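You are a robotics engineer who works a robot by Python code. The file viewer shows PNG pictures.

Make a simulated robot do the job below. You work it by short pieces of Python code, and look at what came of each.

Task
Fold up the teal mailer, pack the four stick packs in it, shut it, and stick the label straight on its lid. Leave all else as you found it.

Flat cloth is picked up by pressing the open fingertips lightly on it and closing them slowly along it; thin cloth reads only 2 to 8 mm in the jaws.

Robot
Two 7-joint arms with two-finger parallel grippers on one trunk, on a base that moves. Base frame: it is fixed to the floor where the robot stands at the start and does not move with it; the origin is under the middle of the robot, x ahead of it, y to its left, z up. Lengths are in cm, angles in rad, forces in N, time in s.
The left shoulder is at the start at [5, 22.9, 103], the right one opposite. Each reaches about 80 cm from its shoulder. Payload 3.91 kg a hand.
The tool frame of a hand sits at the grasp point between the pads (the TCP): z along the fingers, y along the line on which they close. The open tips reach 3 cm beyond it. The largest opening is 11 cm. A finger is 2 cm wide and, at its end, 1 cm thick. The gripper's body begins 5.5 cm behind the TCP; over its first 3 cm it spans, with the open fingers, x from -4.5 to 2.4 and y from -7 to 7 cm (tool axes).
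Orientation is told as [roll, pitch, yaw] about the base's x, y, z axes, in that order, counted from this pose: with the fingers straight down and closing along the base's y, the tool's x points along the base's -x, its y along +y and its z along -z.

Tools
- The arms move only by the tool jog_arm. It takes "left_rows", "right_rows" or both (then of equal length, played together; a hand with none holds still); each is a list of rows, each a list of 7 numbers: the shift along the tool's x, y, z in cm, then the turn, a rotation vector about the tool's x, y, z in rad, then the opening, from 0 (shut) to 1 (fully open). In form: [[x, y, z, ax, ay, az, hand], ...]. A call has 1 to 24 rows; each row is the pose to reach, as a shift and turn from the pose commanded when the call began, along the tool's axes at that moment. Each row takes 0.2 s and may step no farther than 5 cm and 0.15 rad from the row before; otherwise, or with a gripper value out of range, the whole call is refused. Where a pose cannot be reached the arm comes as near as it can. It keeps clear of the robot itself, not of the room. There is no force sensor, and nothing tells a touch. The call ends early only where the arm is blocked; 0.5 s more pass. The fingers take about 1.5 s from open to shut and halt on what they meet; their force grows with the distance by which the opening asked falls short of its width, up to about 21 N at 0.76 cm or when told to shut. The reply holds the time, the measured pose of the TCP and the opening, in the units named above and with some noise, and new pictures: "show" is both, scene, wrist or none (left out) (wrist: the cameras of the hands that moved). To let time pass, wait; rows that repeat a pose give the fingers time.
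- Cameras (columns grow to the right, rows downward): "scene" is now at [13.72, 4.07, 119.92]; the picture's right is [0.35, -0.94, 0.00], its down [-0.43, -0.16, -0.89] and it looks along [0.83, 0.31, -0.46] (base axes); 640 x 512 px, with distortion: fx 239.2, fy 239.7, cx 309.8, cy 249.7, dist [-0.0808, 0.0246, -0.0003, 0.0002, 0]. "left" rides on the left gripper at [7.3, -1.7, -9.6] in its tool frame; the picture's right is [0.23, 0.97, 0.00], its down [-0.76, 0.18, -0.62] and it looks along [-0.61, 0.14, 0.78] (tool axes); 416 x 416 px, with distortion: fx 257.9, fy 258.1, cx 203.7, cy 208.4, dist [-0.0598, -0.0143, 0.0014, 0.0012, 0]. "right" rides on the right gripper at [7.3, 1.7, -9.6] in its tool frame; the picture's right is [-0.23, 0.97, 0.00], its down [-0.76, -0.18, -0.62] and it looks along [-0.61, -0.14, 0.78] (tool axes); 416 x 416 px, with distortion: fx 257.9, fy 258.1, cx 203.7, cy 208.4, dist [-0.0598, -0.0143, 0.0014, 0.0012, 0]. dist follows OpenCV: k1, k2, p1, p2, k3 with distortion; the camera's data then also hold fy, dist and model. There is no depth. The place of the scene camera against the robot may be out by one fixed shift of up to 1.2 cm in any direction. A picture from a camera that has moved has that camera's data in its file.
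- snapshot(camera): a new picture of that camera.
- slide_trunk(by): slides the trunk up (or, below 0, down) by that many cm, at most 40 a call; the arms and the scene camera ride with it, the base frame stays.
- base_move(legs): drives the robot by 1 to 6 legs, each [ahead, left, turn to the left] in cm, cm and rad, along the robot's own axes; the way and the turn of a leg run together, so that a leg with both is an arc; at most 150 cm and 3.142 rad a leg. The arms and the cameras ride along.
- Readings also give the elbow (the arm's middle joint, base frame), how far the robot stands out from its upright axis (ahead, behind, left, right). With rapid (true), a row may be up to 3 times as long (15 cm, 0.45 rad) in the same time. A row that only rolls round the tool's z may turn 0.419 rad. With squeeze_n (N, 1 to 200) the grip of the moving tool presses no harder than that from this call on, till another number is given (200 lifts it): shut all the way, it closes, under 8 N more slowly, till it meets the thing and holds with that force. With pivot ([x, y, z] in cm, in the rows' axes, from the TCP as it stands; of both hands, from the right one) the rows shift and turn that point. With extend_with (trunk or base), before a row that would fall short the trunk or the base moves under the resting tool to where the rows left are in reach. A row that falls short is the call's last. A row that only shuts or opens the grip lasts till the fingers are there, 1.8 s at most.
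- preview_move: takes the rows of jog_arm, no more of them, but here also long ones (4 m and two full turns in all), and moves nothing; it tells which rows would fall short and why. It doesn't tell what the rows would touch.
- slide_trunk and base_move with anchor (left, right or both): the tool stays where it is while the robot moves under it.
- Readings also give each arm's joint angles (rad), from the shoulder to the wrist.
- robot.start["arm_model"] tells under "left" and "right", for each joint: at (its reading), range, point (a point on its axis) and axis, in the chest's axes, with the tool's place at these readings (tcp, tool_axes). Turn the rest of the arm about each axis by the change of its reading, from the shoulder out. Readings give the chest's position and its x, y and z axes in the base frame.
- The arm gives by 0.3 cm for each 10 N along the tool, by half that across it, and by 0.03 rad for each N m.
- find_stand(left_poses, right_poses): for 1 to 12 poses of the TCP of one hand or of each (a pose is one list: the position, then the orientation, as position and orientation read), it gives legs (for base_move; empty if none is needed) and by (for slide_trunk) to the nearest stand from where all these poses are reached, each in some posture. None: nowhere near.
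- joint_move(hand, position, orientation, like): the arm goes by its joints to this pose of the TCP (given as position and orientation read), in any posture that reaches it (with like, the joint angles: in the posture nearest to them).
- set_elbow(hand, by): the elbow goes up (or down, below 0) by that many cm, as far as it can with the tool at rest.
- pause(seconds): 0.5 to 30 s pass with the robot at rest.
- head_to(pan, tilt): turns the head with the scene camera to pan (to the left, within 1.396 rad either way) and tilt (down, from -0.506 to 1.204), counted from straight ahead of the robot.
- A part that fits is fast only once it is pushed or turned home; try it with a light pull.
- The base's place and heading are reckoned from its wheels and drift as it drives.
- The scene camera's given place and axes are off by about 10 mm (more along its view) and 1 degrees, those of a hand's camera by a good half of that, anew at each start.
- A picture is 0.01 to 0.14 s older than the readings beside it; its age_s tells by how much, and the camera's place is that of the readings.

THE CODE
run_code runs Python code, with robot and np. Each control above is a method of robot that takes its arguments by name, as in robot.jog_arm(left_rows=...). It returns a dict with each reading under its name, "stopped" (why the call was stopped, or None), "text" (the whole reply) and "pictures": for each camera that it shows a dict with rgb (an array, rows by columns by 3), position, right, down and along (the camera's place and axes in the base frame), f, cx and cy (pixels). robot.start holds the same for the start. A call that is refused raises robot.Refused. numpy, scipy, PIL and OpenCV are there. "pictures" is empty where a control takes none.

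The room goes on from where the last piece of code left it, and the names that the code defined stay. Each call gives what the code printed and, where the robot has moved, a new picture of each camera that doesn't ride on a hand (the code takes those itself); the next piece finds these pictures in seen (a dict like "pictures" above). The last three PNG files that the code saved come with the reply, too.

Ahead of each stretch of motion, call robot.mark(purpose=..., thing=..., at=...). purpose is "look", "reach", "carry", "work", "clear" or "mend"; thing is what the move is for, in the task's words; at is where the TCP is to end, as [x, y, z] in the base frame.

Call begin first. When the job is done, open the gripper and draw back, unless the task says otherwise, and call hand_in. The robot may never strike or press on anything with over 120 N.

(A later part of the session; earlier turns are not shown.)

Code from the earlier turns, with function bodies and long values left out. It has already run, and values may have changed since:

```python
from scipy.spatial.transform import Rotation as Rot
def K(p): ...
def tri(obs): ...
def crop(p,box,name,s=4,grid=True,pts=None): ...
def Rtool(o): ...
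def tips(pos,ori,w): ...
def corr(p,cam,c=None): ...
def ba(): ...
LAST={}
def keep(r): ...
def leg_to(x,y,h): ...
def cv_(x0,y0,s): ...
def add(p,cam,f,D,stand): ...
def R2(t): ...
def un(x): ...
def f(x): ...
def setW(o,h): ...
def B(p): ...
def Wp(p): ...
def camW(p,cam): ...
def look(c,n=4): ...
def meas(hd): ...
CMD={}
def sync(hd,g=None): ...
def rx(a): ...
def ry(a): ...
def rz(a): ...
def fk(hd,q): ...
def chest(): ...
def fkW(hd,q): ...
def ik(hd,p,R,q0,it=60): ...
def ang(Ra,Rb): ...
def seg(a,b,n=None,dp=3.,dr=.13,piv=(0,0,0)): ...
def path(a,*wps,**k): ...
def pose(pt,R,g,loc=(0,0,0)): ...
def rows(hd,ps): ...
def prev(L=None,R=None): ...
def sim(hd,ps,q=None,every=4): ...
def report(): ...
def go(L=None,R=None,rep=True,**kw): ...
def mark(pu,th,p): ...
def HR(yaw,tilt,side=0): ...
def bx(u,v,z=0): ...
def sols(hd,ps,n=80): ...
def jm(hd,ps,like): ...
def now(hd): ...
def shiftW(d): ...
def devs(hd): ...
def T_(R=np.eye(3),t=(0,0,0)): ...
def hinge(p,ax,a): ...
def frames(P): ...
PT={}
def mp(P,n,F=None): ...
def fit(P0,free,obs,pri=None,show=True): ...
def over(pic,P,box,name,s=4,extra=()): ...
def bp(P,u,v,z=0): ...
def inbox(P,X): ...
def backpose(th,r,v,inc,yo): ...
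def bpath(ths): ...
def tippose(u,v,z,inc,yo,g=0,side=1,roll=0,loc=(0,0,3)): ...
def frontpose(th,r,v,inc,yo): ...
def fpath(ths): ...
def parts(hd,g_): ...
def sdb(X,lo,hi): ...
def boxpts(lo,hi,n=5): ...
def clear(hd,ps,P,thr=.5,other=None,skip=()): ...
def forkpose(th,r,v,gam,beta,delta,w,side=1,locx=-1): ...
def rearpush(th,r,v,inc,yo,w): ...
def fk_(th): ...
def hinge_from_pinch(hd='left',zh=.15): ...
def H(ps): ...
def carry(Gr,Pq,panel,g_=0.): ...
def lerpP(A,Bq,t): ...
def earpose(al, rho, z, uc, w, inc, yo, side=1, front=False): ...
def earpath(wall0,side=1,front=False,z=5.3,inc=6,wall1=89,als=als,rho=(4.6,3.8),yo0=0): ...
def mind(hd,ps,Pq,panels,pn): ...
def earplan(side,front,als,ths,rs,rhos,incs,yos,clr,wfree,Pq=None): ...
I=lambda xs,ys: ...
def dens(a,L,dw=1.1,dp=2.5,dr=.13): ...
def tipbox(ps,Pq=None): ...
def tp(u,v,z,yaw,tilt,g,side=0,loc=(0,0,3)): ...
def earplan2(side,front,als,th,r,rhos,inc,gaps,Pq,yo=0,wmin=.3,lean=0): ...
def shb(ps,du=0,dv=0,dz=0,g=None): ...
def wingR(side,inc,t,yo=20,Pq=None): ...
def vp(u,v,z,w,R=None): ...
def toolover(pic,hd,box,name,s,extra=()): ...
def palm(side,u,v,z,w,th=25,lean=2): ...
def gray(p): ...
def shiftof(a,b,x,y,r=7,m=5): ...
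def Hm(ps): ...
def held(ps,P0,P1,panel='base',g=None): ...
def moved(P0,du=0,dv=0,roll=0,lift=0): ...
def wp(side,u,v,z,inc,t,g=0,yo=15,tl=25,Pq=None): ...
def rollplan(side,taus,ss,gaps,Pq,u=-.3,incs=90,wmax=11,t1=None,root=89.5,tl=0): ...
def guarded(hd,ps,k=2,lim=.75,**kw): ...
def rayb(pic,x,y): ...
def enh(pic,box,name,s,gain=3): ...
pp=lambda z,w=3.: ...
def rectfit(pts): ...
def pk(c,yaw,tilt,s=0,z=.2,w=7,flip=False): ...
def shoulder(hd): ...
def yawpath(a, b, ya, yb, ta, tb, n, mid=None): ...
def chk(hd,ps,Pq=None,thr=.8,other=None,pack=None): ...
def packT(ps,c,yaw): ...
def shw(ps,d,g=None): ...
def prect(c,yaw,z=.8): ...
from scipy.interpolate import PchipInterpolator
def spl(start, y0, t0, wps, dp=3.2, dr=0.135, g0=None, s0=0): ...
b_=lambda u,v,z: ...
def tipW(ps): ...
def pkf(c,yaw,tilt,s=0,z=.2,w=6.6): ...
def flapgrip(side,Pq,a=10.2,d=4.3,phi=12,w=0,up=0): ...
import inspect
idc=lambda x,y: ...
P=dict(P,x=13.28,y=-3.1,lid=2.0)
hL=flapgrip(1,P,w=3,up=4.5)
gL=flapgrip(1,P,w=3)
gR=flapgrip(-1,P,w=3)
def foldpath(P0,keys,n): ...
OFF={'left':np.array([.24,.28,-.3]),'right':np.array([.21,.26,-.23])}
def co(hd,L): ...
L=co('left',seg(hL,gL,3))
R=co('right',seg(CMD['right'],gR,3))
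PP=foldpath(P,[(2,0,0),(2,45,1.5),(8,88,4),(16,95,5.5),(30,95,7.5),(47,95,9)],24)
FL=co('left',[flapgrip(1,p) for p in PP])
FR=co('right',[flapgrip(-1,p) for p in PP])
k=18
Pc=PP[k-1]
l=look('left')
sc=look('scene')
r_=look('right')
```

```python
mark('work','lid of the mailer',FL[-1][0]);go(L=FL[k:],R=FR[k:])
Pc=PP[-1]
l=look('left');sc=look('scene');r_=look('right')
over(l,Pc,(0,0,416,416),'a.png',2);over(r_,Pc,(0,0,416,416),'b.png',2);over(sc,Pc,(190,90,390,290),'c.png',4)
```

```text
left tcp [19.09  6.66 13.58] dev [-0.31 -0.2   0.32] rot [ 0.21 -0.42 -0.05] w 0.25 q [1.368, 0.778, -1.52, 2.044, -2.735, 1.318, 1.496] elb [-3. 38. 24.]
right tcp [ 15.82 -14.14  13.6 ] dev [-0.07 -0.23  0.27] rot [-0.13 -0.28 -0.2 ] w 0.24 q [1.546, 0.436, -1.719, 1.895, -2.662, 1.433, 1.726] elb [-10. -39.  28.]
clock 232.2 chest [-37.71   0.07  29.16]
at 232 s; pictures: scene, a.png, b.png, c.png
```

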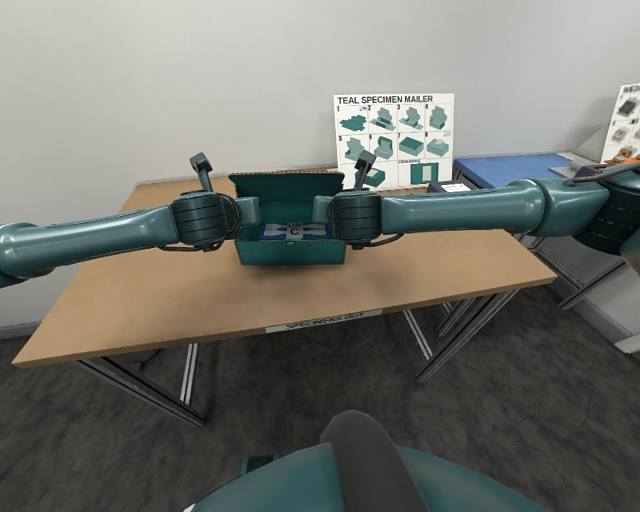

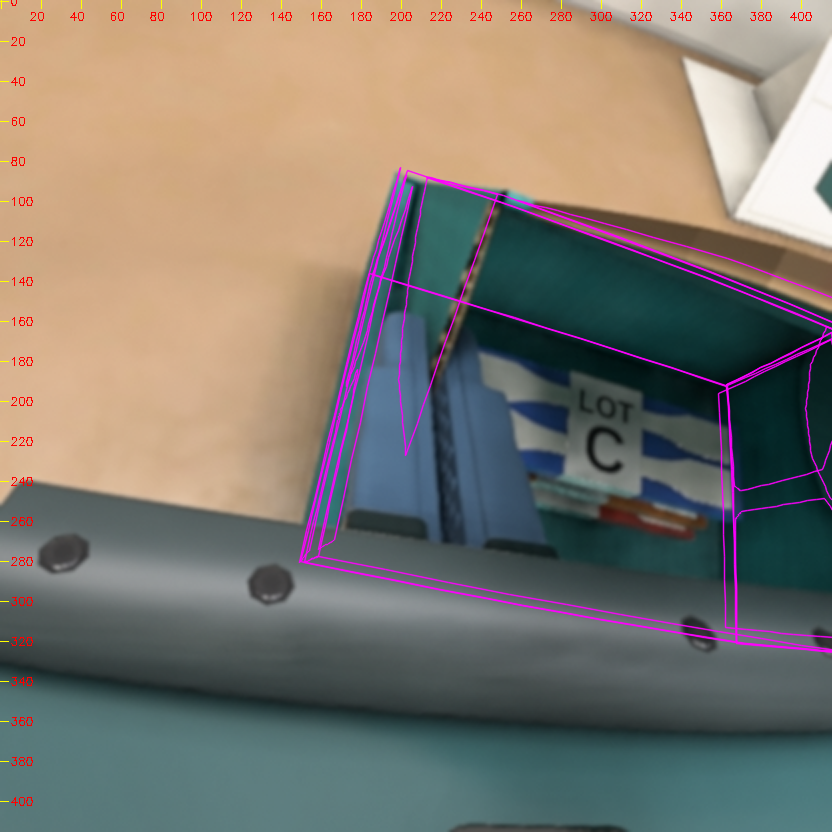

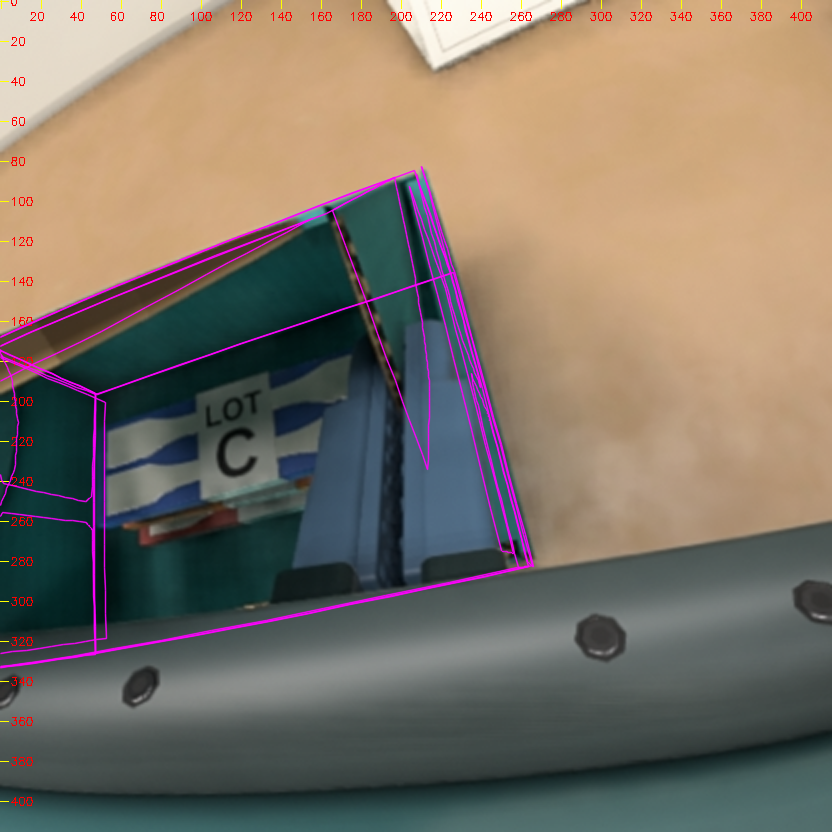

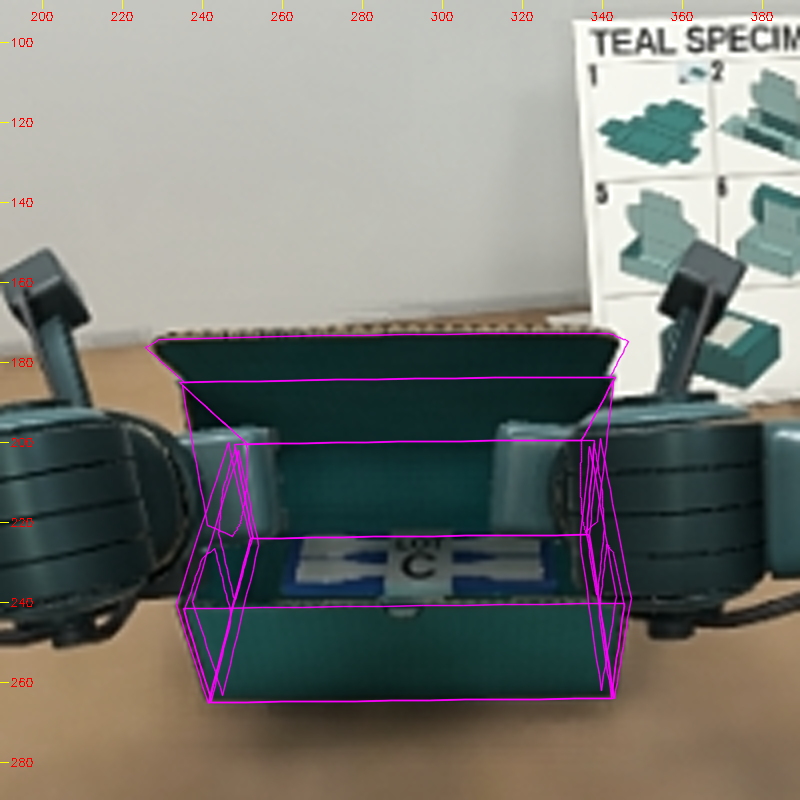

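```python
P=dict(Pc,dustL=90,dustR=90);PF=dict(P)
RB=lambda:rz(PF['yaw'])
def smooth(start,wps,dp=3.2,dr=.135,loc=(0,0,3)):
    Ps=[start]+list(wps);loc=np.array(loc,float)
    d=[max(np.linalg.norm(b[0]-a[0])/dp,ang(a[1],b[1])/dr,.3) for a,b in zip(Ps,Ps[1:])];s=np.r_[0,np.cumsum(d)]
    Q=[Rot.from_matrix(a[1]).as_quat() for a in Ps]
    for i in range(1,len(Q)):
        if Q[i]@Q[i-1]<0: Q[i]=-Q[i]
    f=PchipInterpolator(s,np.array([np.r_[a[0]+a[1]@loc,q,a[2]] for a,q in zip(Ps,Q)]))
    def at(t):
        y=f(t);R=Rot.from_quat(y[3:7]).as_matrix();return (y[:3]-R@loc,R,float(np.clip(y[7],0,1)))
    tt=np.linspace(0,s[-1],300);X=[at(t) for t in tt]
    c=np.r_[0,np.cumsum([max(np.linalg.norm(b[0]-a[0])/dp,ang(a[1],b[1])/dr)+1e-6 for a,b in zip(X,X[1:])])];n=int(np.ceil(c[-1]))
    return [at(t) for t in np.interp(np.linspace(0,c[-1],n+1)[1:],c,tt)]
def tuckgrip(side,Pq,t=5.2,v=8.5,phi=0,cam=-1,w=0,back=0):
    M=frames(Pq)['tuck'];et,ev=M[:3,0],side*M[:3,1];ph=np.radians(phi)
    z=-ev*np.cos(ph)+et*np.sin(ph);x=cam*(et*np.cos(ph)+ev*np.sin(ph));R=np.c_[x,np.cross(z,x),z]
    return pose((M@[30.2+t,side*v,0,1])[:3]-z*back,R,w/11,(0,0,3))
def back(ps,d,g=None): return (ps[0]-ps[1][:,2]*d,ps[1],ps[2] if g is None else g)
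def mid(a,b,t,tip,g=None):
    R=a[1]@Rot.from_rotvec(Rot.from_matrix(a[1].T@b[1]).as_rotvec()*t).as_matrix();return pose(tip,R,(a[2]+b[2])/2 if g is None else g,(0,0,3))
oR=shw(CMD['right'],(0,0,0),2.2/11)
TP=[dict(P,lid=47+(59.5-47)*s**1.3,tuck=93*s) for s in np.linspace(0,1,17)[1:]]
for kw in (dict(cam=-1,phi=0,t=5.2),dict(cam=1,phi=25,t=6.1,v=8.7),dict(cam=-1,phi=-12,t=4.8,v=8.6)):
    pre=tuckgrip(-1,P,w=4,back=5,**kw);gT=tuckgrip(-1,P,w=4,**kw)
    A=smooth(oR,[back(oR,3.8),mid(oR,pre,.3,b_(-6.5,-15.5,16)),pre])
    print(kw,len(A),np.degrees(ang(oR[1],pre[1])));chk('right',A[2:],P,.8)
    F_=[tuckgrip(-1,p,**kw) for p in TP]
    for a,p in zip(F_,TP):
        c=clear('right',shw(a,(0,0,0),.3/11),p,.8,skip=('tuck',))
        if c: print(round(p['tuck']),c)
    sim('right',A+[gT]+F_,every=5)
```

```text
{'cam': -1, 'phi': 0, 't': 5.2} 18 124.71106758746552
87 fing+/dustR 0.5
93 tip+/dustR 0.5, fing+/dustR 0.2
0 err 0.000 [ 1.56  0.44 -1.69  1.99 -2.64  1.51  1.74] elb [-10. -39.  29.] wr [ -2. -10.  25.]
5 err 0.000 [ 1.5   0.85 -1.4   2.03 -2.05  1.1   1.54] elb [-18. -49.  28.] wr [ -1. -24.  32.]
10 err 0.000 [ 1.36  0.91 -1.21  1.74 -1.25  0.95  1.14] elb [-20. -50.  26.] wr [  5. -34.  32.]
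15 err 0.000 [ 1.13  0.82 -1.02  1.46 -0.67  1.05  0.95] elb [-19. -48.  21.] wr [  9. -39.  25.]
20 err 0.000 [ 1.01  0.67 -0.95  1.45 -0.58  0.98  0.77] elb [-17. -45.  17.] wr [ 10. -34.  21.]
25 err 0.000 [ 0.86  0.64 -0.83  1.48 -0.69  1.    0.2 ] elb [-19. -44.  13.] wr [  9. -33.  17.]
30 err 0.000 [ 0.75  0.56 -0.72  1.41 -0.8   1.08 -0.42] elb [-20. -42.  10.] wr [  9. -33.  14.]
34 err 0.000 [ 0.71  0.48 -0.65  1.3  -0.88  1.16 -0.93] elb [-19. -40.   9.] wr [ 10. -34.  11.]
{'cam': 1, 'phi': 25, 't': 6.1, 'v': 8.7} 19 130.25949931958533
81 fing-/dustR 0.8
87 fing-/dustR 0.3
93 tip-/dustR 0.5, fing-/dustR -0.1
0 err 0.000 [ 1.56  0.44 -1.69  1.99 -2.64  1.51  1.74] elb [-10. -39.  29.] wr [ -2. -10.  25.]
3 err 0.092 [ 2.18  0.4  -2.49  2.24 -2.84  1.13  2.4 ] elb [-14. -38.  44.] wr [ -7. -18.  23.]
4 err 0.154 [ 0.25  0.12 -0.31  2.26 -2.84  1.14  0.18] elb [-28. -28.  -0.] wr [ -8. -21.  21.]
5 err 0.000 [ 0.2   0.16 -0.23  2.24 -2.84  0.99  0.01] elb [-29. -29.  -1.] wr [ -8. -24.  20.]
10 err 0.000 [ 1.08  1.07 -1.42  1.92 -2.15 -0.3   0.06] elb [-26. -52.  22.] wr [ -2. -34.  16.]
15 err 0.000 [ 1.37  0.79 -1.75  1.32 -2.68 -1.15  0.44] elb [-17. -47.  24.] wr [  9. -38.  14.]
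20 err 0.000 [ 1.44  0.47 -1.81  0.95 -2.77 -1.53  0.29] elb [-10. -40.  25.] wr [ 17. -33.  16.]
25 err 0.000 [ 1.55  0.45 -2.    0.96 -2.84 -1.55 -0.28] elb [-10. -40.  28.] wr [ 17. -33.  17.]
30 err 0.000 [ 1.68  0.43 -2.24  1.05 -2.84 -1.41 -0.89] elb [-10. -39.  31.] wr [ 16. -33.  18.]
35 err 0.000 [ 1.77  0.45 -2.36  1.19 -2.84 -1.12 -1.47] elb [-10. -40.  33.] wr [ 15. -32.  18.]
{'cam': -1, 'phi': -12, 't': 4.8, 'v': 8.6} 17 117.15647387911044
87 fing+/dustR 0.7, wj/TABLE 0.5
93 tip+/dustR 0.6, fing+/dustR 0.4, wj/TABLE -0.1
0 err 0.000 [ 1.56  0.44 -1.69  1.99 -2.64  1.51  1.74] elb [-10. -39.  29.] wr [ -2. -10.  25.]
5 err 0.000 [ 1.49  0.84 -1.39  2.05 -2.1   1.13  1.62] elb [-18. -48.  28.] wr [ -1. -24.  32.]
10 err 0.000 [ 1.37  0.93 -1.21  1.81 -1.38  0.91  1.35] elb [-21. -50.  26.] wr [  3. -33.  32.]
15 err 0.000 [ 1.12  0.88 -1.01  1.62 -0.79  0.88  1.18] elb [-21. -49.  21.] wr [  6. -37.  27.]
20 err 0.000 [ 0.96  0.76 -0.93  1.66 -0.81  0.72  0.87] elb [-20. -46.  17.] wr [  6. -32.  22.]
25 err 0.000 [ 0.69  0.67 -0.72  1.66 -0.84  0.75  0.17] elb [-22. -44.  11.] wr [  5. -32.  16.]
30 err 0.000 [ 0.55  0.49 -0.54  1.49 -0.86  0.95 -0.57] elb [-23. -39.   6.] wr [  6. -32.  10.]
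33 err 0.000 [ 0.56  0.38 -0.47  1.33 -0.87  1.12 -1.  ] elb [-21. -37.   5.] wr [  8. -33.   7.]
at 232 s; pictures: none, as the robot has not moved
```

```python
TK=dict(cam=-1,phi=4,t=5.3,v=8.7)
pre=tuckgrip(-1,P,w=3.6,back=4.6,**TK);gT=tuckgrip(-1,P,w=3.4,**TK)
A=[oR]+smooth(oR,[back(oR,3.8),mid(oR,pre,.33,b_(-6.8,-15.5,16.2)),shw(pre,OFF['right'])])+co('right',seg(pre,gT,2))
print(len(A));n=chk('right',A[3:],P,.8,other=[CMD['left']]);prev(R=A)
if n==0:
    mark('reach','tuck flap of the mailer',gT[0]);go(R=A)
    l=look('left');sc=look('scene');r_=look('right')
    over(r_,P,(0,0,416,416),'b.png',2);over(sc,P,(190,90,430,290),'c.png',4)
```

```text
21
every row is in reach
left tcp [19.07  6.64 13.53] dev [-0.32 -0.23  0.27] rot [ 0.33 -0.48 -0.26] w 0.25 q [1.368, 0.78, -1.52, 2.046, -2.735, 1.316, 1.492] elb [-3. 38. 25.]
right tcp [ 14.33 -14.82  21.82] dev [-0.04  0.02  0.3 ] rot [-0.08  0.16 -0.22] w 3.34 q [1.072, 0.634, -1.005, 1.346, -0.475, 1.045, 0.915] elb [-16. -43.  18.]
clock 237.3 chest [-37.66   0.12  28.96]
at 237 s; pictures: scene, b.png, c.png
```

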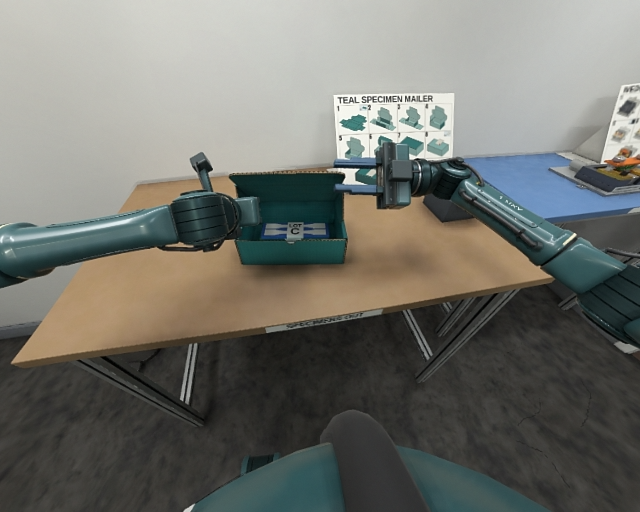

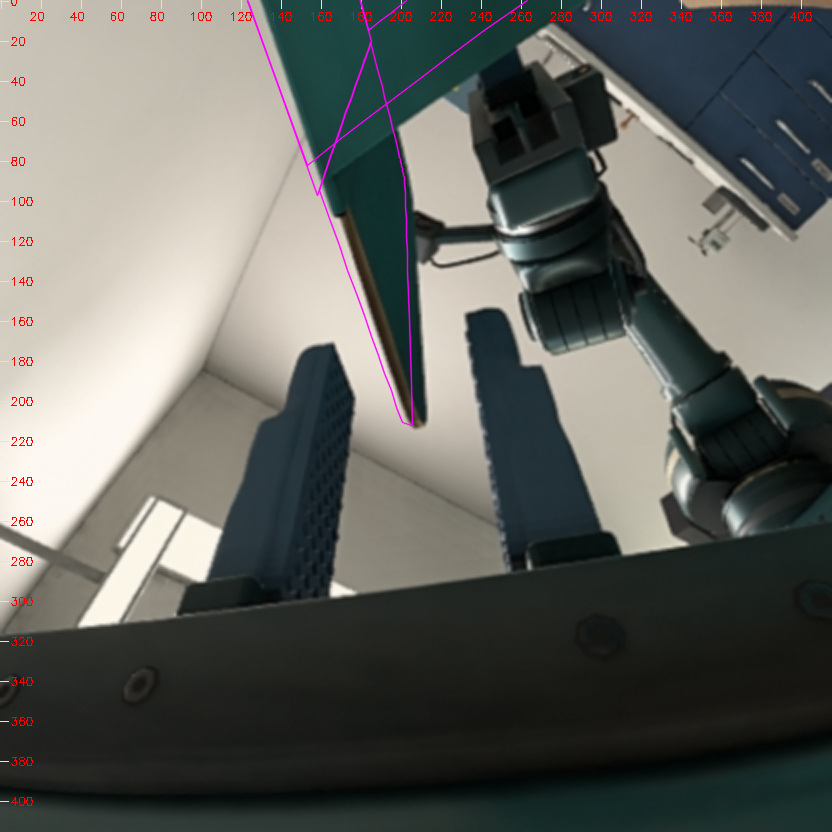

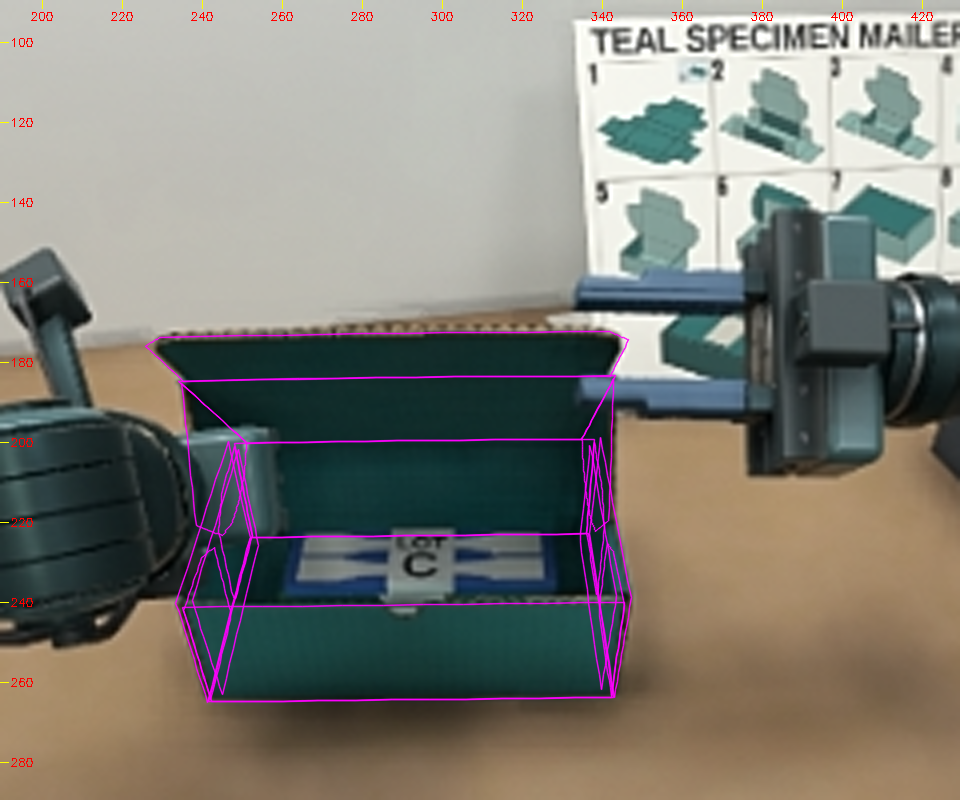

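```python
def vert(tilt=0): # closing axis along u, camera to the right, tips leaning away from the robot by tilt
    t=np.radians(tilt);z=RB()@[np.sin(t),0,-np.cos(t)];x=RB()@[0,-1,0];return np.c_[x,np.cross(z,x),z]
def lidpt(Pq,a,v,off=.15): return (frames(Pq)['lid']@[15.45+a,v,-off,1])[:3]
print(inbox(P,lidpt(P,11,0,1)),inbox(P,lidpt(P,11,0,0)),vert()[:,1])
ys=np.sign(vert()[:,1]@RB()[:,0])   # tool y sign that points to +u
hd_=pose(lidpt(P,10.6,0,.15),vert(0),0,(0,-ys*.9,3))
oL=shw(CMD['left'],(0,0,0),2.2/11)
up=shw(hd_,(0,0,3.5))
A=[oL]+smooth(oL,[back(oL,3.8),mid(oL,hd_,.25,b_(-6.3,15.3,17),1.5/11),mid(oL,hd_,.7,b_(-1,13,21.5),.5/11),shb(up,0,3.,.8),shw(hd_,OFF['left']+[0,0,1.])])+[shw(hd_,OFF['left'])]
gRc=shw(CMD['right'],(0,0,0),0)
print(len(A));n=chk('left',A[3:],P,.9,other=[gRc]);qq=sim('left',A)
TP=[dict(P,tuck=94*s) for s in np.linspace(0,1,15)[1:]]
F_=co('right',[tuckgrip(-1,p,**TK) for p in TP])
for a,p in zip(F_,TP):
    c=clear('right',shw(a,-OFF['right'],.3/11),p,.8,skip=('tuck',),other=hd_)
    if c: print(round(p['tuck']),c)
sim('right',F_);
```

```text
[ 0.86  0.   16.07] [ 0.15  0.   15.36] [-0.99  0.17  0.  ]
20
left 15 tip+/lid 0.5
left 16 tip+/lid -0.0, tip-/lid 0.5
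0 err 0.000 [ 1.36  0.78 -1.52  2.04 -2.73  1.31  1.49] elb [-3. 38. 24.] wr [ 4.  9. 23.]
4 err 0.000 [ 1.5   1.03 -1.43  2.16 -2.29  1.2   0.99] elb [-7. 44. 28.] wr [ 3. 16. 31.]
8 err 0.000 [ 1.67  0.93 -1.41  1.84 -1.75  1.27  0.22] elb [-6. 42. 31.] wr [10. 17. 38.]
12 err 0.000 [ 1.76  0.62 -1.44  1.33 -1.51  1.54 -0.42] elb [-1. 34. 34.] wr [19. 13. 42.]
16 err 0.000 [ 1.79  0.1  -1.54  0.67 -1.47  1.76 -0.97] elb [ 1. 18. 36.] wr [24. -0. 42.]
19 err 0.000 [ 1.71 -0.02 -1.56  0.56 -1.51  1.69 -0.98] elb [ 1. 14. 33.] wr [24. -5. 37.]
87 fing+/dustR 0.5
94 tip+/dustR 0.4, fing+/dustR 0.3
0 err 0.000 [ 1.05  0.63 -0.98  1.35 -0.5   1.06  0.8 ] elb [-16. -44.  17.] wr [ 12. -34.  20.]
4 err 0.000 [ 0.96  0.61 -0.9   1.37 -0.61  1.09  0.36] elb [-17. -43.  15.] wr [ 11. -34.  19.]
8 err 0.000 [ 0.9   0.58 -0.83  1.35 -0.71  1.13 -0.09] elb [-17. -42.  13.] wr [ 11. -34.  17.]
12 err 0.000 [ 0.86  0.52 -0.76  1.28 -0.81  1.18 -0.56] elb [-17. -41.  12.] wr [ 12. -34.  15.]
13 err 0.000 [ 0.86  0.5  -0.74  1.25 -0.84  1.19 -0.68] elb [-17. -40.  12.] wr [ 12. -34.  15.]
at 237 s; pictures: none, as the robot has not moved
```

```python
hd_=pose(lidpt(P,10.6,2.5,.2),vert(0),0,(0,-ys*.9,3));up=shw(hd_,(0,0,3.5))
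A=[oL]+smooth(oL,[back(oL,3.8),mid(oL,hd_,.25,b_(-6.3,15.3,17),1.5/11),mid(oL,hd_,.7,b_(-1,13.3,21.3),.5/11),shb(up,0,3.,.6),shw(hd_,OFF['left']+[0,0,1.])])+[shw(hd_,OFF['left'])]
n=chk('left',A[3:-2],P,.9,other=[gRc])
if n==0:
    mark('reach','tuck flap of the mailer',gRc[0]);go(R=[gRc],squeeze_n=200)
    if .15<LAST['right_gripper_width']<.5:
        mark('reach','lid of the mailer',hd_[0]);go(L=A,squeeze_n=200)
    l=look('left');sc=look('scene');r_=look('right')
    over(l,P,(0,0,416,416),'a.png',2);over(r_,P,(0,0,416,416),'b.png',2);over(sc,P,(190,90,430,290),'c.png',4)
```

```text
left tcp [19.06  6.64 13.53] dev [-0.33 -0.23  0.27] rot [ 0.33 -0.48 -0.14] w 0.25 q [1.368, 0.78, -1.52, 2.046, -2.735, 1.316, 1.492] elb [-3. 38. 25.]
right tcp [ 14.22 -14.75  21.74] dev [-0.15  0.1   0.22] rot [-0.08  0.16 -0.22] w 0.19 q [1.07, 0.634, -1.004, 1.347, -0.475, 1.044, 0.913] elb [-16. -44.  18.]
clock 238.0 chest [-37.66   0.11  28.96]
left tcp [24.1  -2.6  18.12] dev [-0.16 -0.52 -0.  ] rot [ 0.    0.   -0.17] w 0.0 q [1.717, 0.047, -1.571, 0.639, -1.491, 1.695, -0.984] elb [ 1. 17. 34.]
right tcp [ 14.24 -14.74  21.76] dev [-0.13  0.1   0.24] rot [-0.05  0.04 -0.2 ] w 0.21 q [1.086, 0.642, -1.028, 1.349, -0.452, 1.037, 0.901] elb [-16. -44.  18.]
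clock 242.6 chest [-37.69   0.12  28.88]
at 243 s; pictures: scene, a.png, b.png, c.png
```

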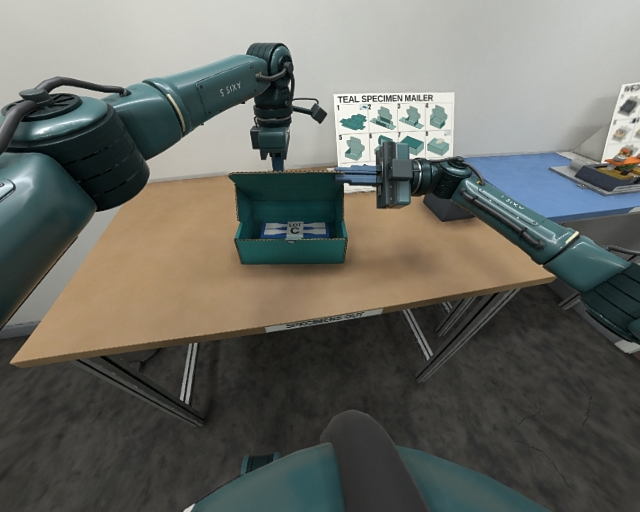

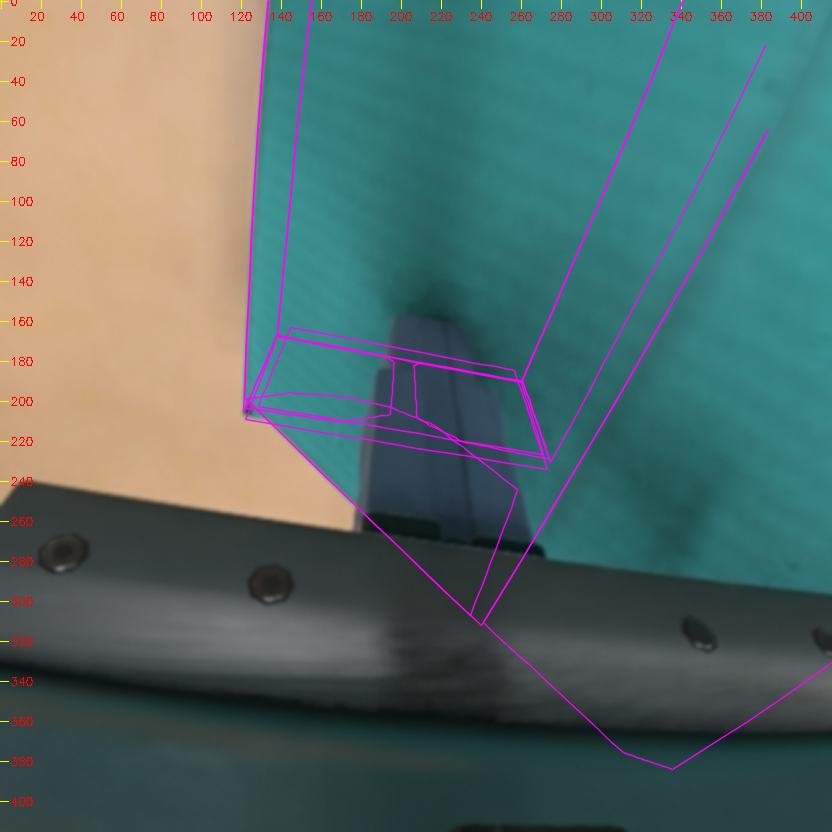

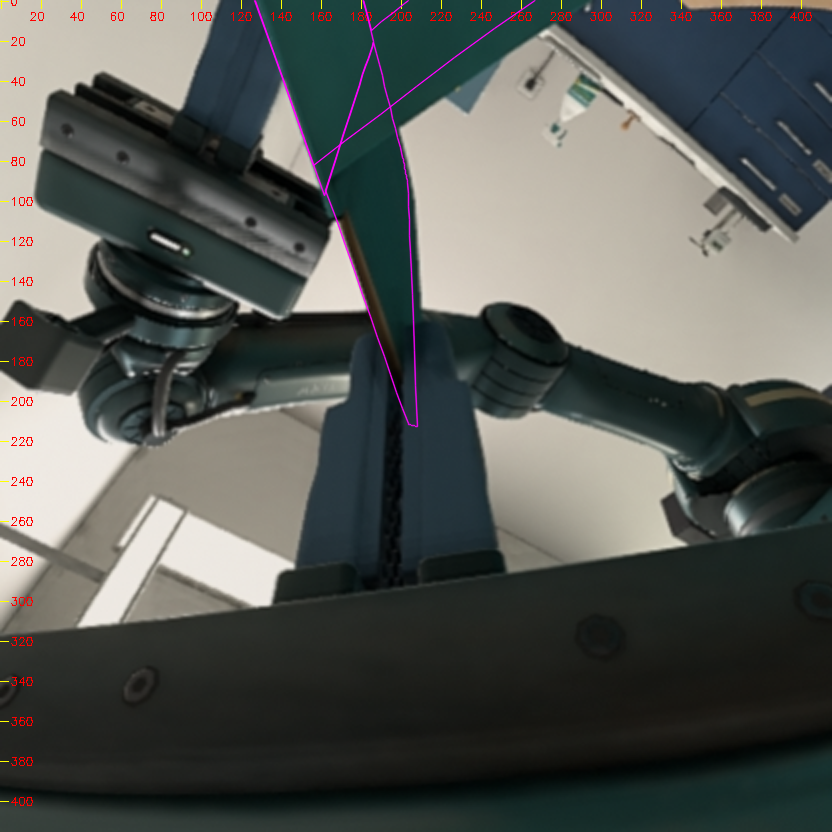

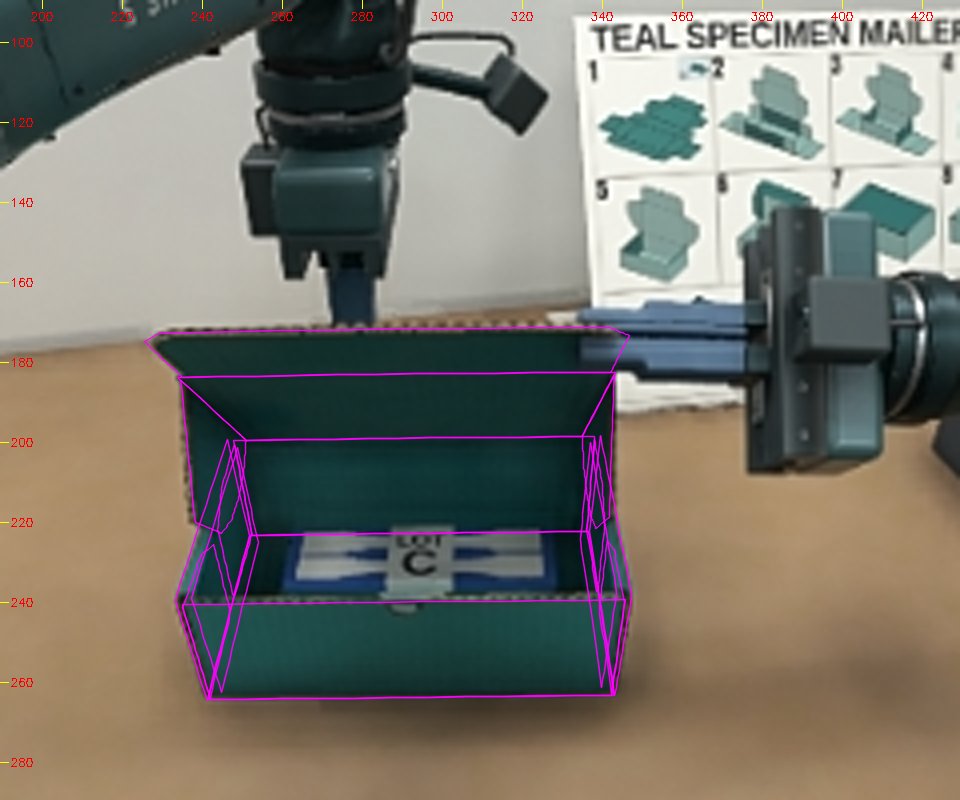

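```python
TK2=dict(TK,t=5.15)
base=np.linalg.inv(Hm(tuckgrip(-1,P,**TK2)))
d0=gT[0]-tuckgrip(-1,P,**TK2)[0]
TP=[dict(P,tuck=93*s) for s in np.linspace(0,1,15)[1:]]
F_=co('right',[shw(tuckgrip(-1,p,**TK2),d0) for p in TP])
mark('work','tuck flap of the mailer',F_[-1][0]);go(R=F_)
Pc=TP[-1]
l=look('left');sc=look('scene');r_=look('right')
over(l,Pc,(0,0,416,416),'a.png',2);over(r_,Pc,(0,0,416,416),'b.png',2);over(sc,Pc,(190,90,430,290),'c.png',4)
```

```text
left tcp [24.11 -2.59 18.11] dev [-0.16 -0.5  -0.01] rot [ 0.    0.   -0.17] w 0.0 q [1.717, 0.049, -1.569, 0.641, -1.491, 1.695, -0.983] elb [ 1. 17. 34.]
right tcp [ 14.52 -15.    14.47] dev [-0.1  -0.12  0.11] rot [ 0.26  0.6  -0.03] w 0.22 q [0.869, 0.515, -0.761, 1.267, -0.815, 1.178, -0.649] elb [-17. -41.  12.]
clock 245.9 chest [-37.67   0.1   28.88]
at 246 s; pictures: scene, a.png, b.png, c.png
```

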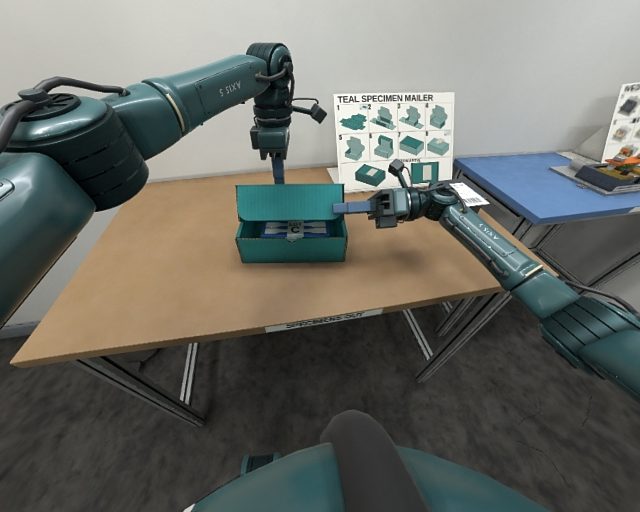

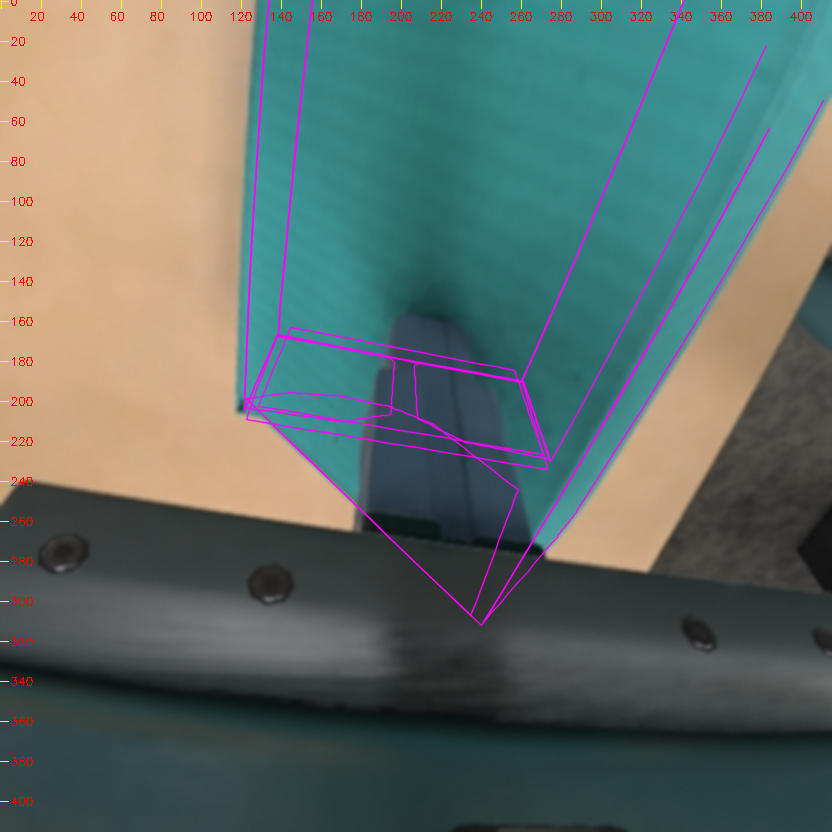

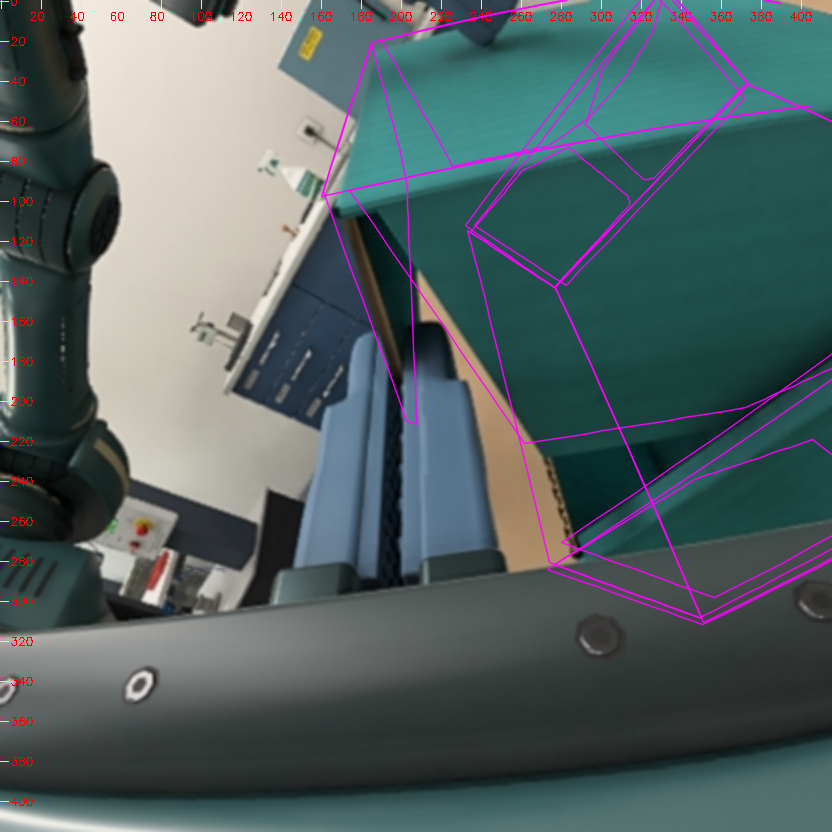

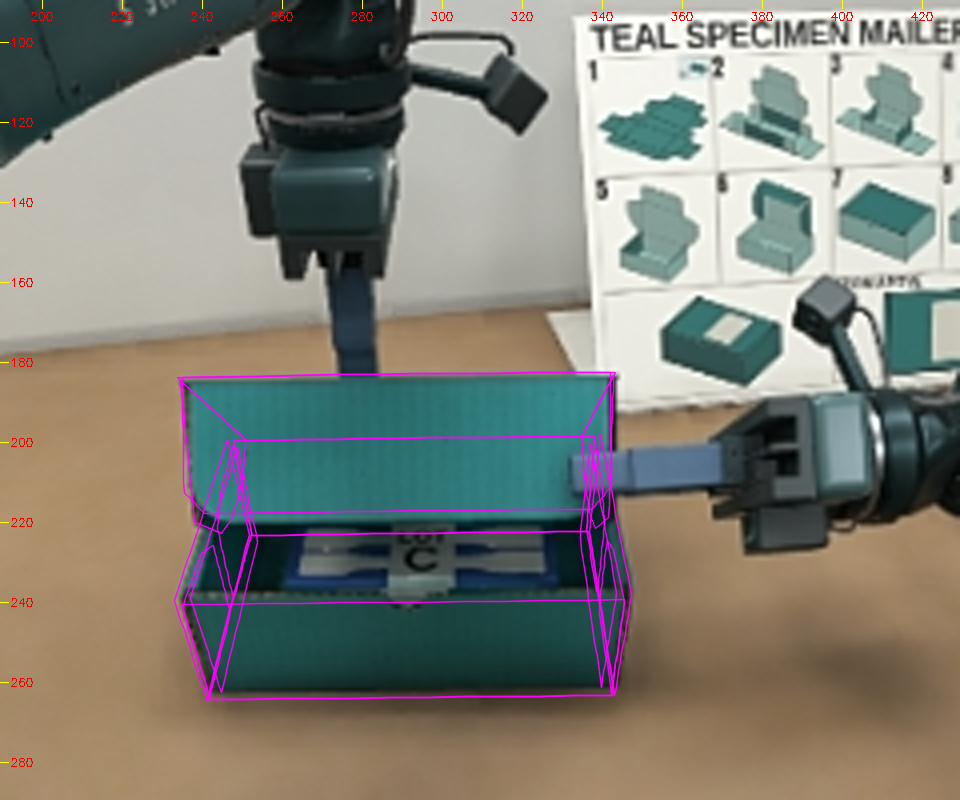

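```python
crop(sc,(225,175,360,270),'a.png',8);crop(r_,(150,0,416,300),'b.png',3.6)
```

```text
at 246 s; pictures: a.png, b.png
```

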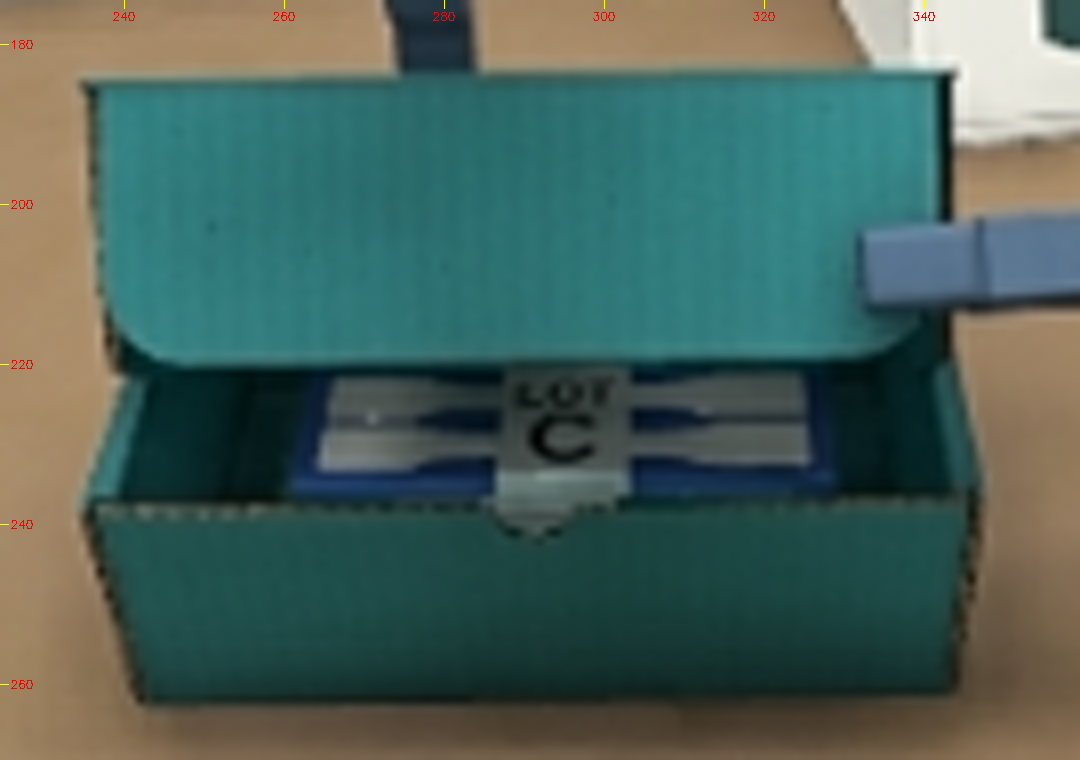

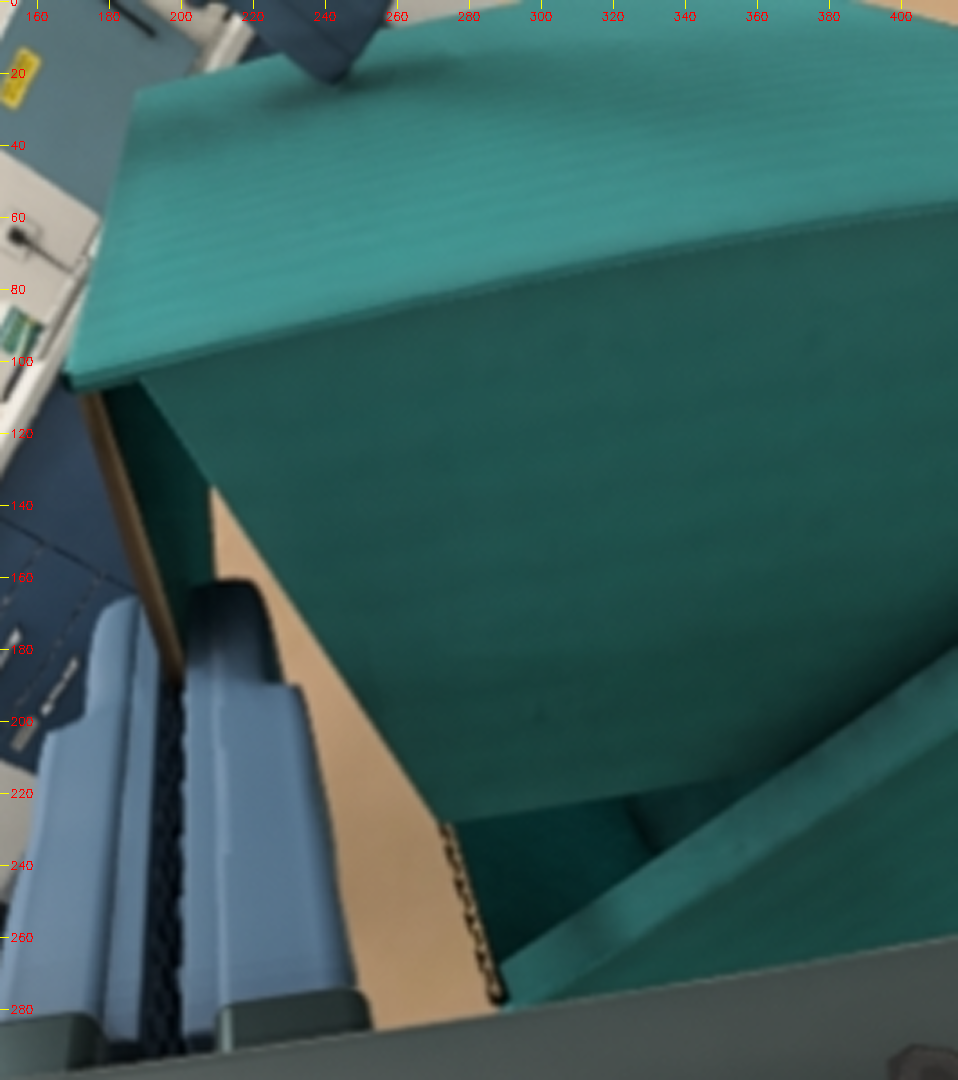

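```python
PT['lcR']=('lid',30.3,-11.1);PT['lcL']=('lid',30.3,11.1);PT['tkM']=('tuck',37.0,0)
Pc=dict(P,tuck=93)
P3=fit(Pc,['x','y','yaw','lid','tuck'],[(sc,idc,{'lcL':(234.8,184.8),'lcR':(344,183.6),'fwL':(236.5,238.3),'fwR':(346,236.3),'cfL':(242,262),'cfR':(343.8,260.7),'tkM':(290,219.7)}),(r_,idc,{'lcR':(168,105),'lcL':(187.5,26),'dfR':(274,228),'fwR':(287,277)}),(l,idc,{'bwL':(119.5,205)})],pri={'x':1,'y':1,'yaw':2,'lid':4,'tuck':3})
for k in ('x','y','yaw'): print(k,P[k],P3[k])
print(inbox(P,mp(P3,'lcR')),inbox(P,mp(Pc,'lcR')),inbox(P,mp(P3,'lcL')),inbox(P,mp(Pc,'lcL')))
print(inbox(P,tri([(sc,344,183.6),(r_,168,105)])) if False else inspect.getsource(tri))
```

```text
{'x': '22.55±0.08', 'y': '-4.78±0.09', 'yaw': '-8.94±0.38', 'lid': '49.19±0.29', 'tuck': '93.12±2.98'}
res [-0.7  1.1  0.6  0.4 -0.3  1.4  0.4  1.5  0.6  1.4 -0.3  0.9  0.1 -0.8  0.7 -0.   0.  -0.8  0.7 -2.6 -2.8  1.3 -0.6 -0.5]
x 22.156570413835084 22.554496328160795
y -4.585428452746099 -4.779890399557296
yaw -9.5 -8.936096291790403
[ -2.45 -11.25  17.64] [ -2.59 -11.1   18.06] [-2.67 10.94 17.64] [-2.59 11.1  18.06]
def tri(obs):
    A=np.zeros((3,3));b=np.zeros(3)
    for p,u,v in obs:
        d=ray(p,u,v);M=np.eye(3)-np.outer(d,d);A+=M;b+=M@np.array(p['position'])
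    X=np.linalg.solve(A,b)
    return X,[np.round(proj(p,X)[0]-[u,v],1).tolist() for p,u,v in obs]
at 246 s; pictures: none, as the robot has not moved
```

```python
P=dict(P3,tuck=93);PF=dict(P)
def corner(Pq,s=3.5,v=2.5,w=None,up=0,dt=0):
    F=frames(Pq);pL=(F['lid']@[30.2-s,v,-.15,1])[:3];pT=(F['tuck']@[30.2+s,v,-.15,1])[:3]
    y=(pT-pL);W_=np.linalg.norm(y);y/=W_;x=-F['lid'][:3,1];R=np.c_[x,y,np.cross(x,y)]
    return pose((pL+pT)/2-R[:,2]*up,R,(W_ if w is None else w)/11,(0,0,3))
c0=corner(P);print(tipbox(c0),c0[2]*11,np.degrees(ang(c0[1],vert(0))),c0[1][:,2])
OFF['left']=np.array([.16,.45,-.05])
s0=CMD['left'];tb=tipbox(s0);Cb=inbox(P,lidpt(P,14.75,2.5,0));print(tb,Cb)
wps=[pose(b_(tb[0]-.1,2.5,tb[2]+1.8),vert(0),.6/11,(0,0,3)),pose(b_(Cb[0]+1.9,2.5,Cb[2]+1.1),vert(1),3.2/11,(0,0,3)),corner(P,w=5.6,up=2.9),corner(P,w=6.2,up=1.3),corner(P,w=6.2)]
A=dens(shw(s0,-OFF['left']),wps,dw=1.3)
print(len(A));n=chk('left',A[:-1],P,.5,other=[CMD['right']]);print(clear('left',A[-1],P,.9,other=CMD['right']))
sim('left',A);
```

```text
[-2.73  2.5  15.15] 5.036094341159968 4.188641325669869 [ 0.07 -0.01 -1.  ]
[ 1.27  2.93 14.92] [-2.91  2.5  17.58]
7
left 1 tip+/lid 0.4
tip-/lid 0.4, tip+/tuck 0.4
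0 err 0.000 [ 1.74  0.04 -1.56  0.62 -1.48  1.72 -0.98] elb [ 1. 16. 34.] wr [24. -2. 39.]
4 err 0.000 [ 1.77  0.24 -1.54  1.09 -1.49  1.68 -0.71] elb [ 1. 23. 35.] wr [18. -2. 40.]
6 err 0.000 [ 1.73  0.25 -1.55  1.11 -1.52  1.64 -0.7 ] elb [ 2. 23. 34.] wr [19. -2. 37.]
at 246 s; pictures: none, as the robot has not moved
```

```python
wps[0]=pose(b_(tb[0],2.5,tb[2]+2.2),vert(0),.6/11,(0,0,3));wps[1]=pose(b_(Cb[0]+2.0,2.5,Cb[2]+1.3),vert(1),3.1/11,(0,0,3))
A=co('left',dens(shw(s0,-OFF['left']),wps,dw=1.3))
mark('reach','lid and tuck flap of the mailer',A[-1][0]);go(L=A)
l=look('left');sc=look('scene');r_=look('right')
over(l,P,(0,0,416,416),'a.png',2);over(r_,P,(0,0,416,416),'b.png',2);over(sc,P,(190,90,430,290),'c.png',4)
```

```text
left tcp [20.04 -1.55 18.33] dev [-0.15 -0.15  0.04] rot [ 0.44 -0.12 -0.27] w 6.26 q [1.731, 0.258, -1.562, 1.121, -1.513, 1.641, -0.709] elb [ 2. 23. 33.]
right tcp [ 14.53 -15.02  14.49] dev [-0.09 -0.13  0.13] rot [ 0.11  0.55 -0.03] w 0.22 q [0.873, 0.515, -0.763, 1.264, -0.815, 1.182, -0.651] elb [-17. -41.  12.]
clock 247.8 chest [-37.67   0.1   28.88]
at 248 s; pictures: scene, a.png, b.png, c.png
```

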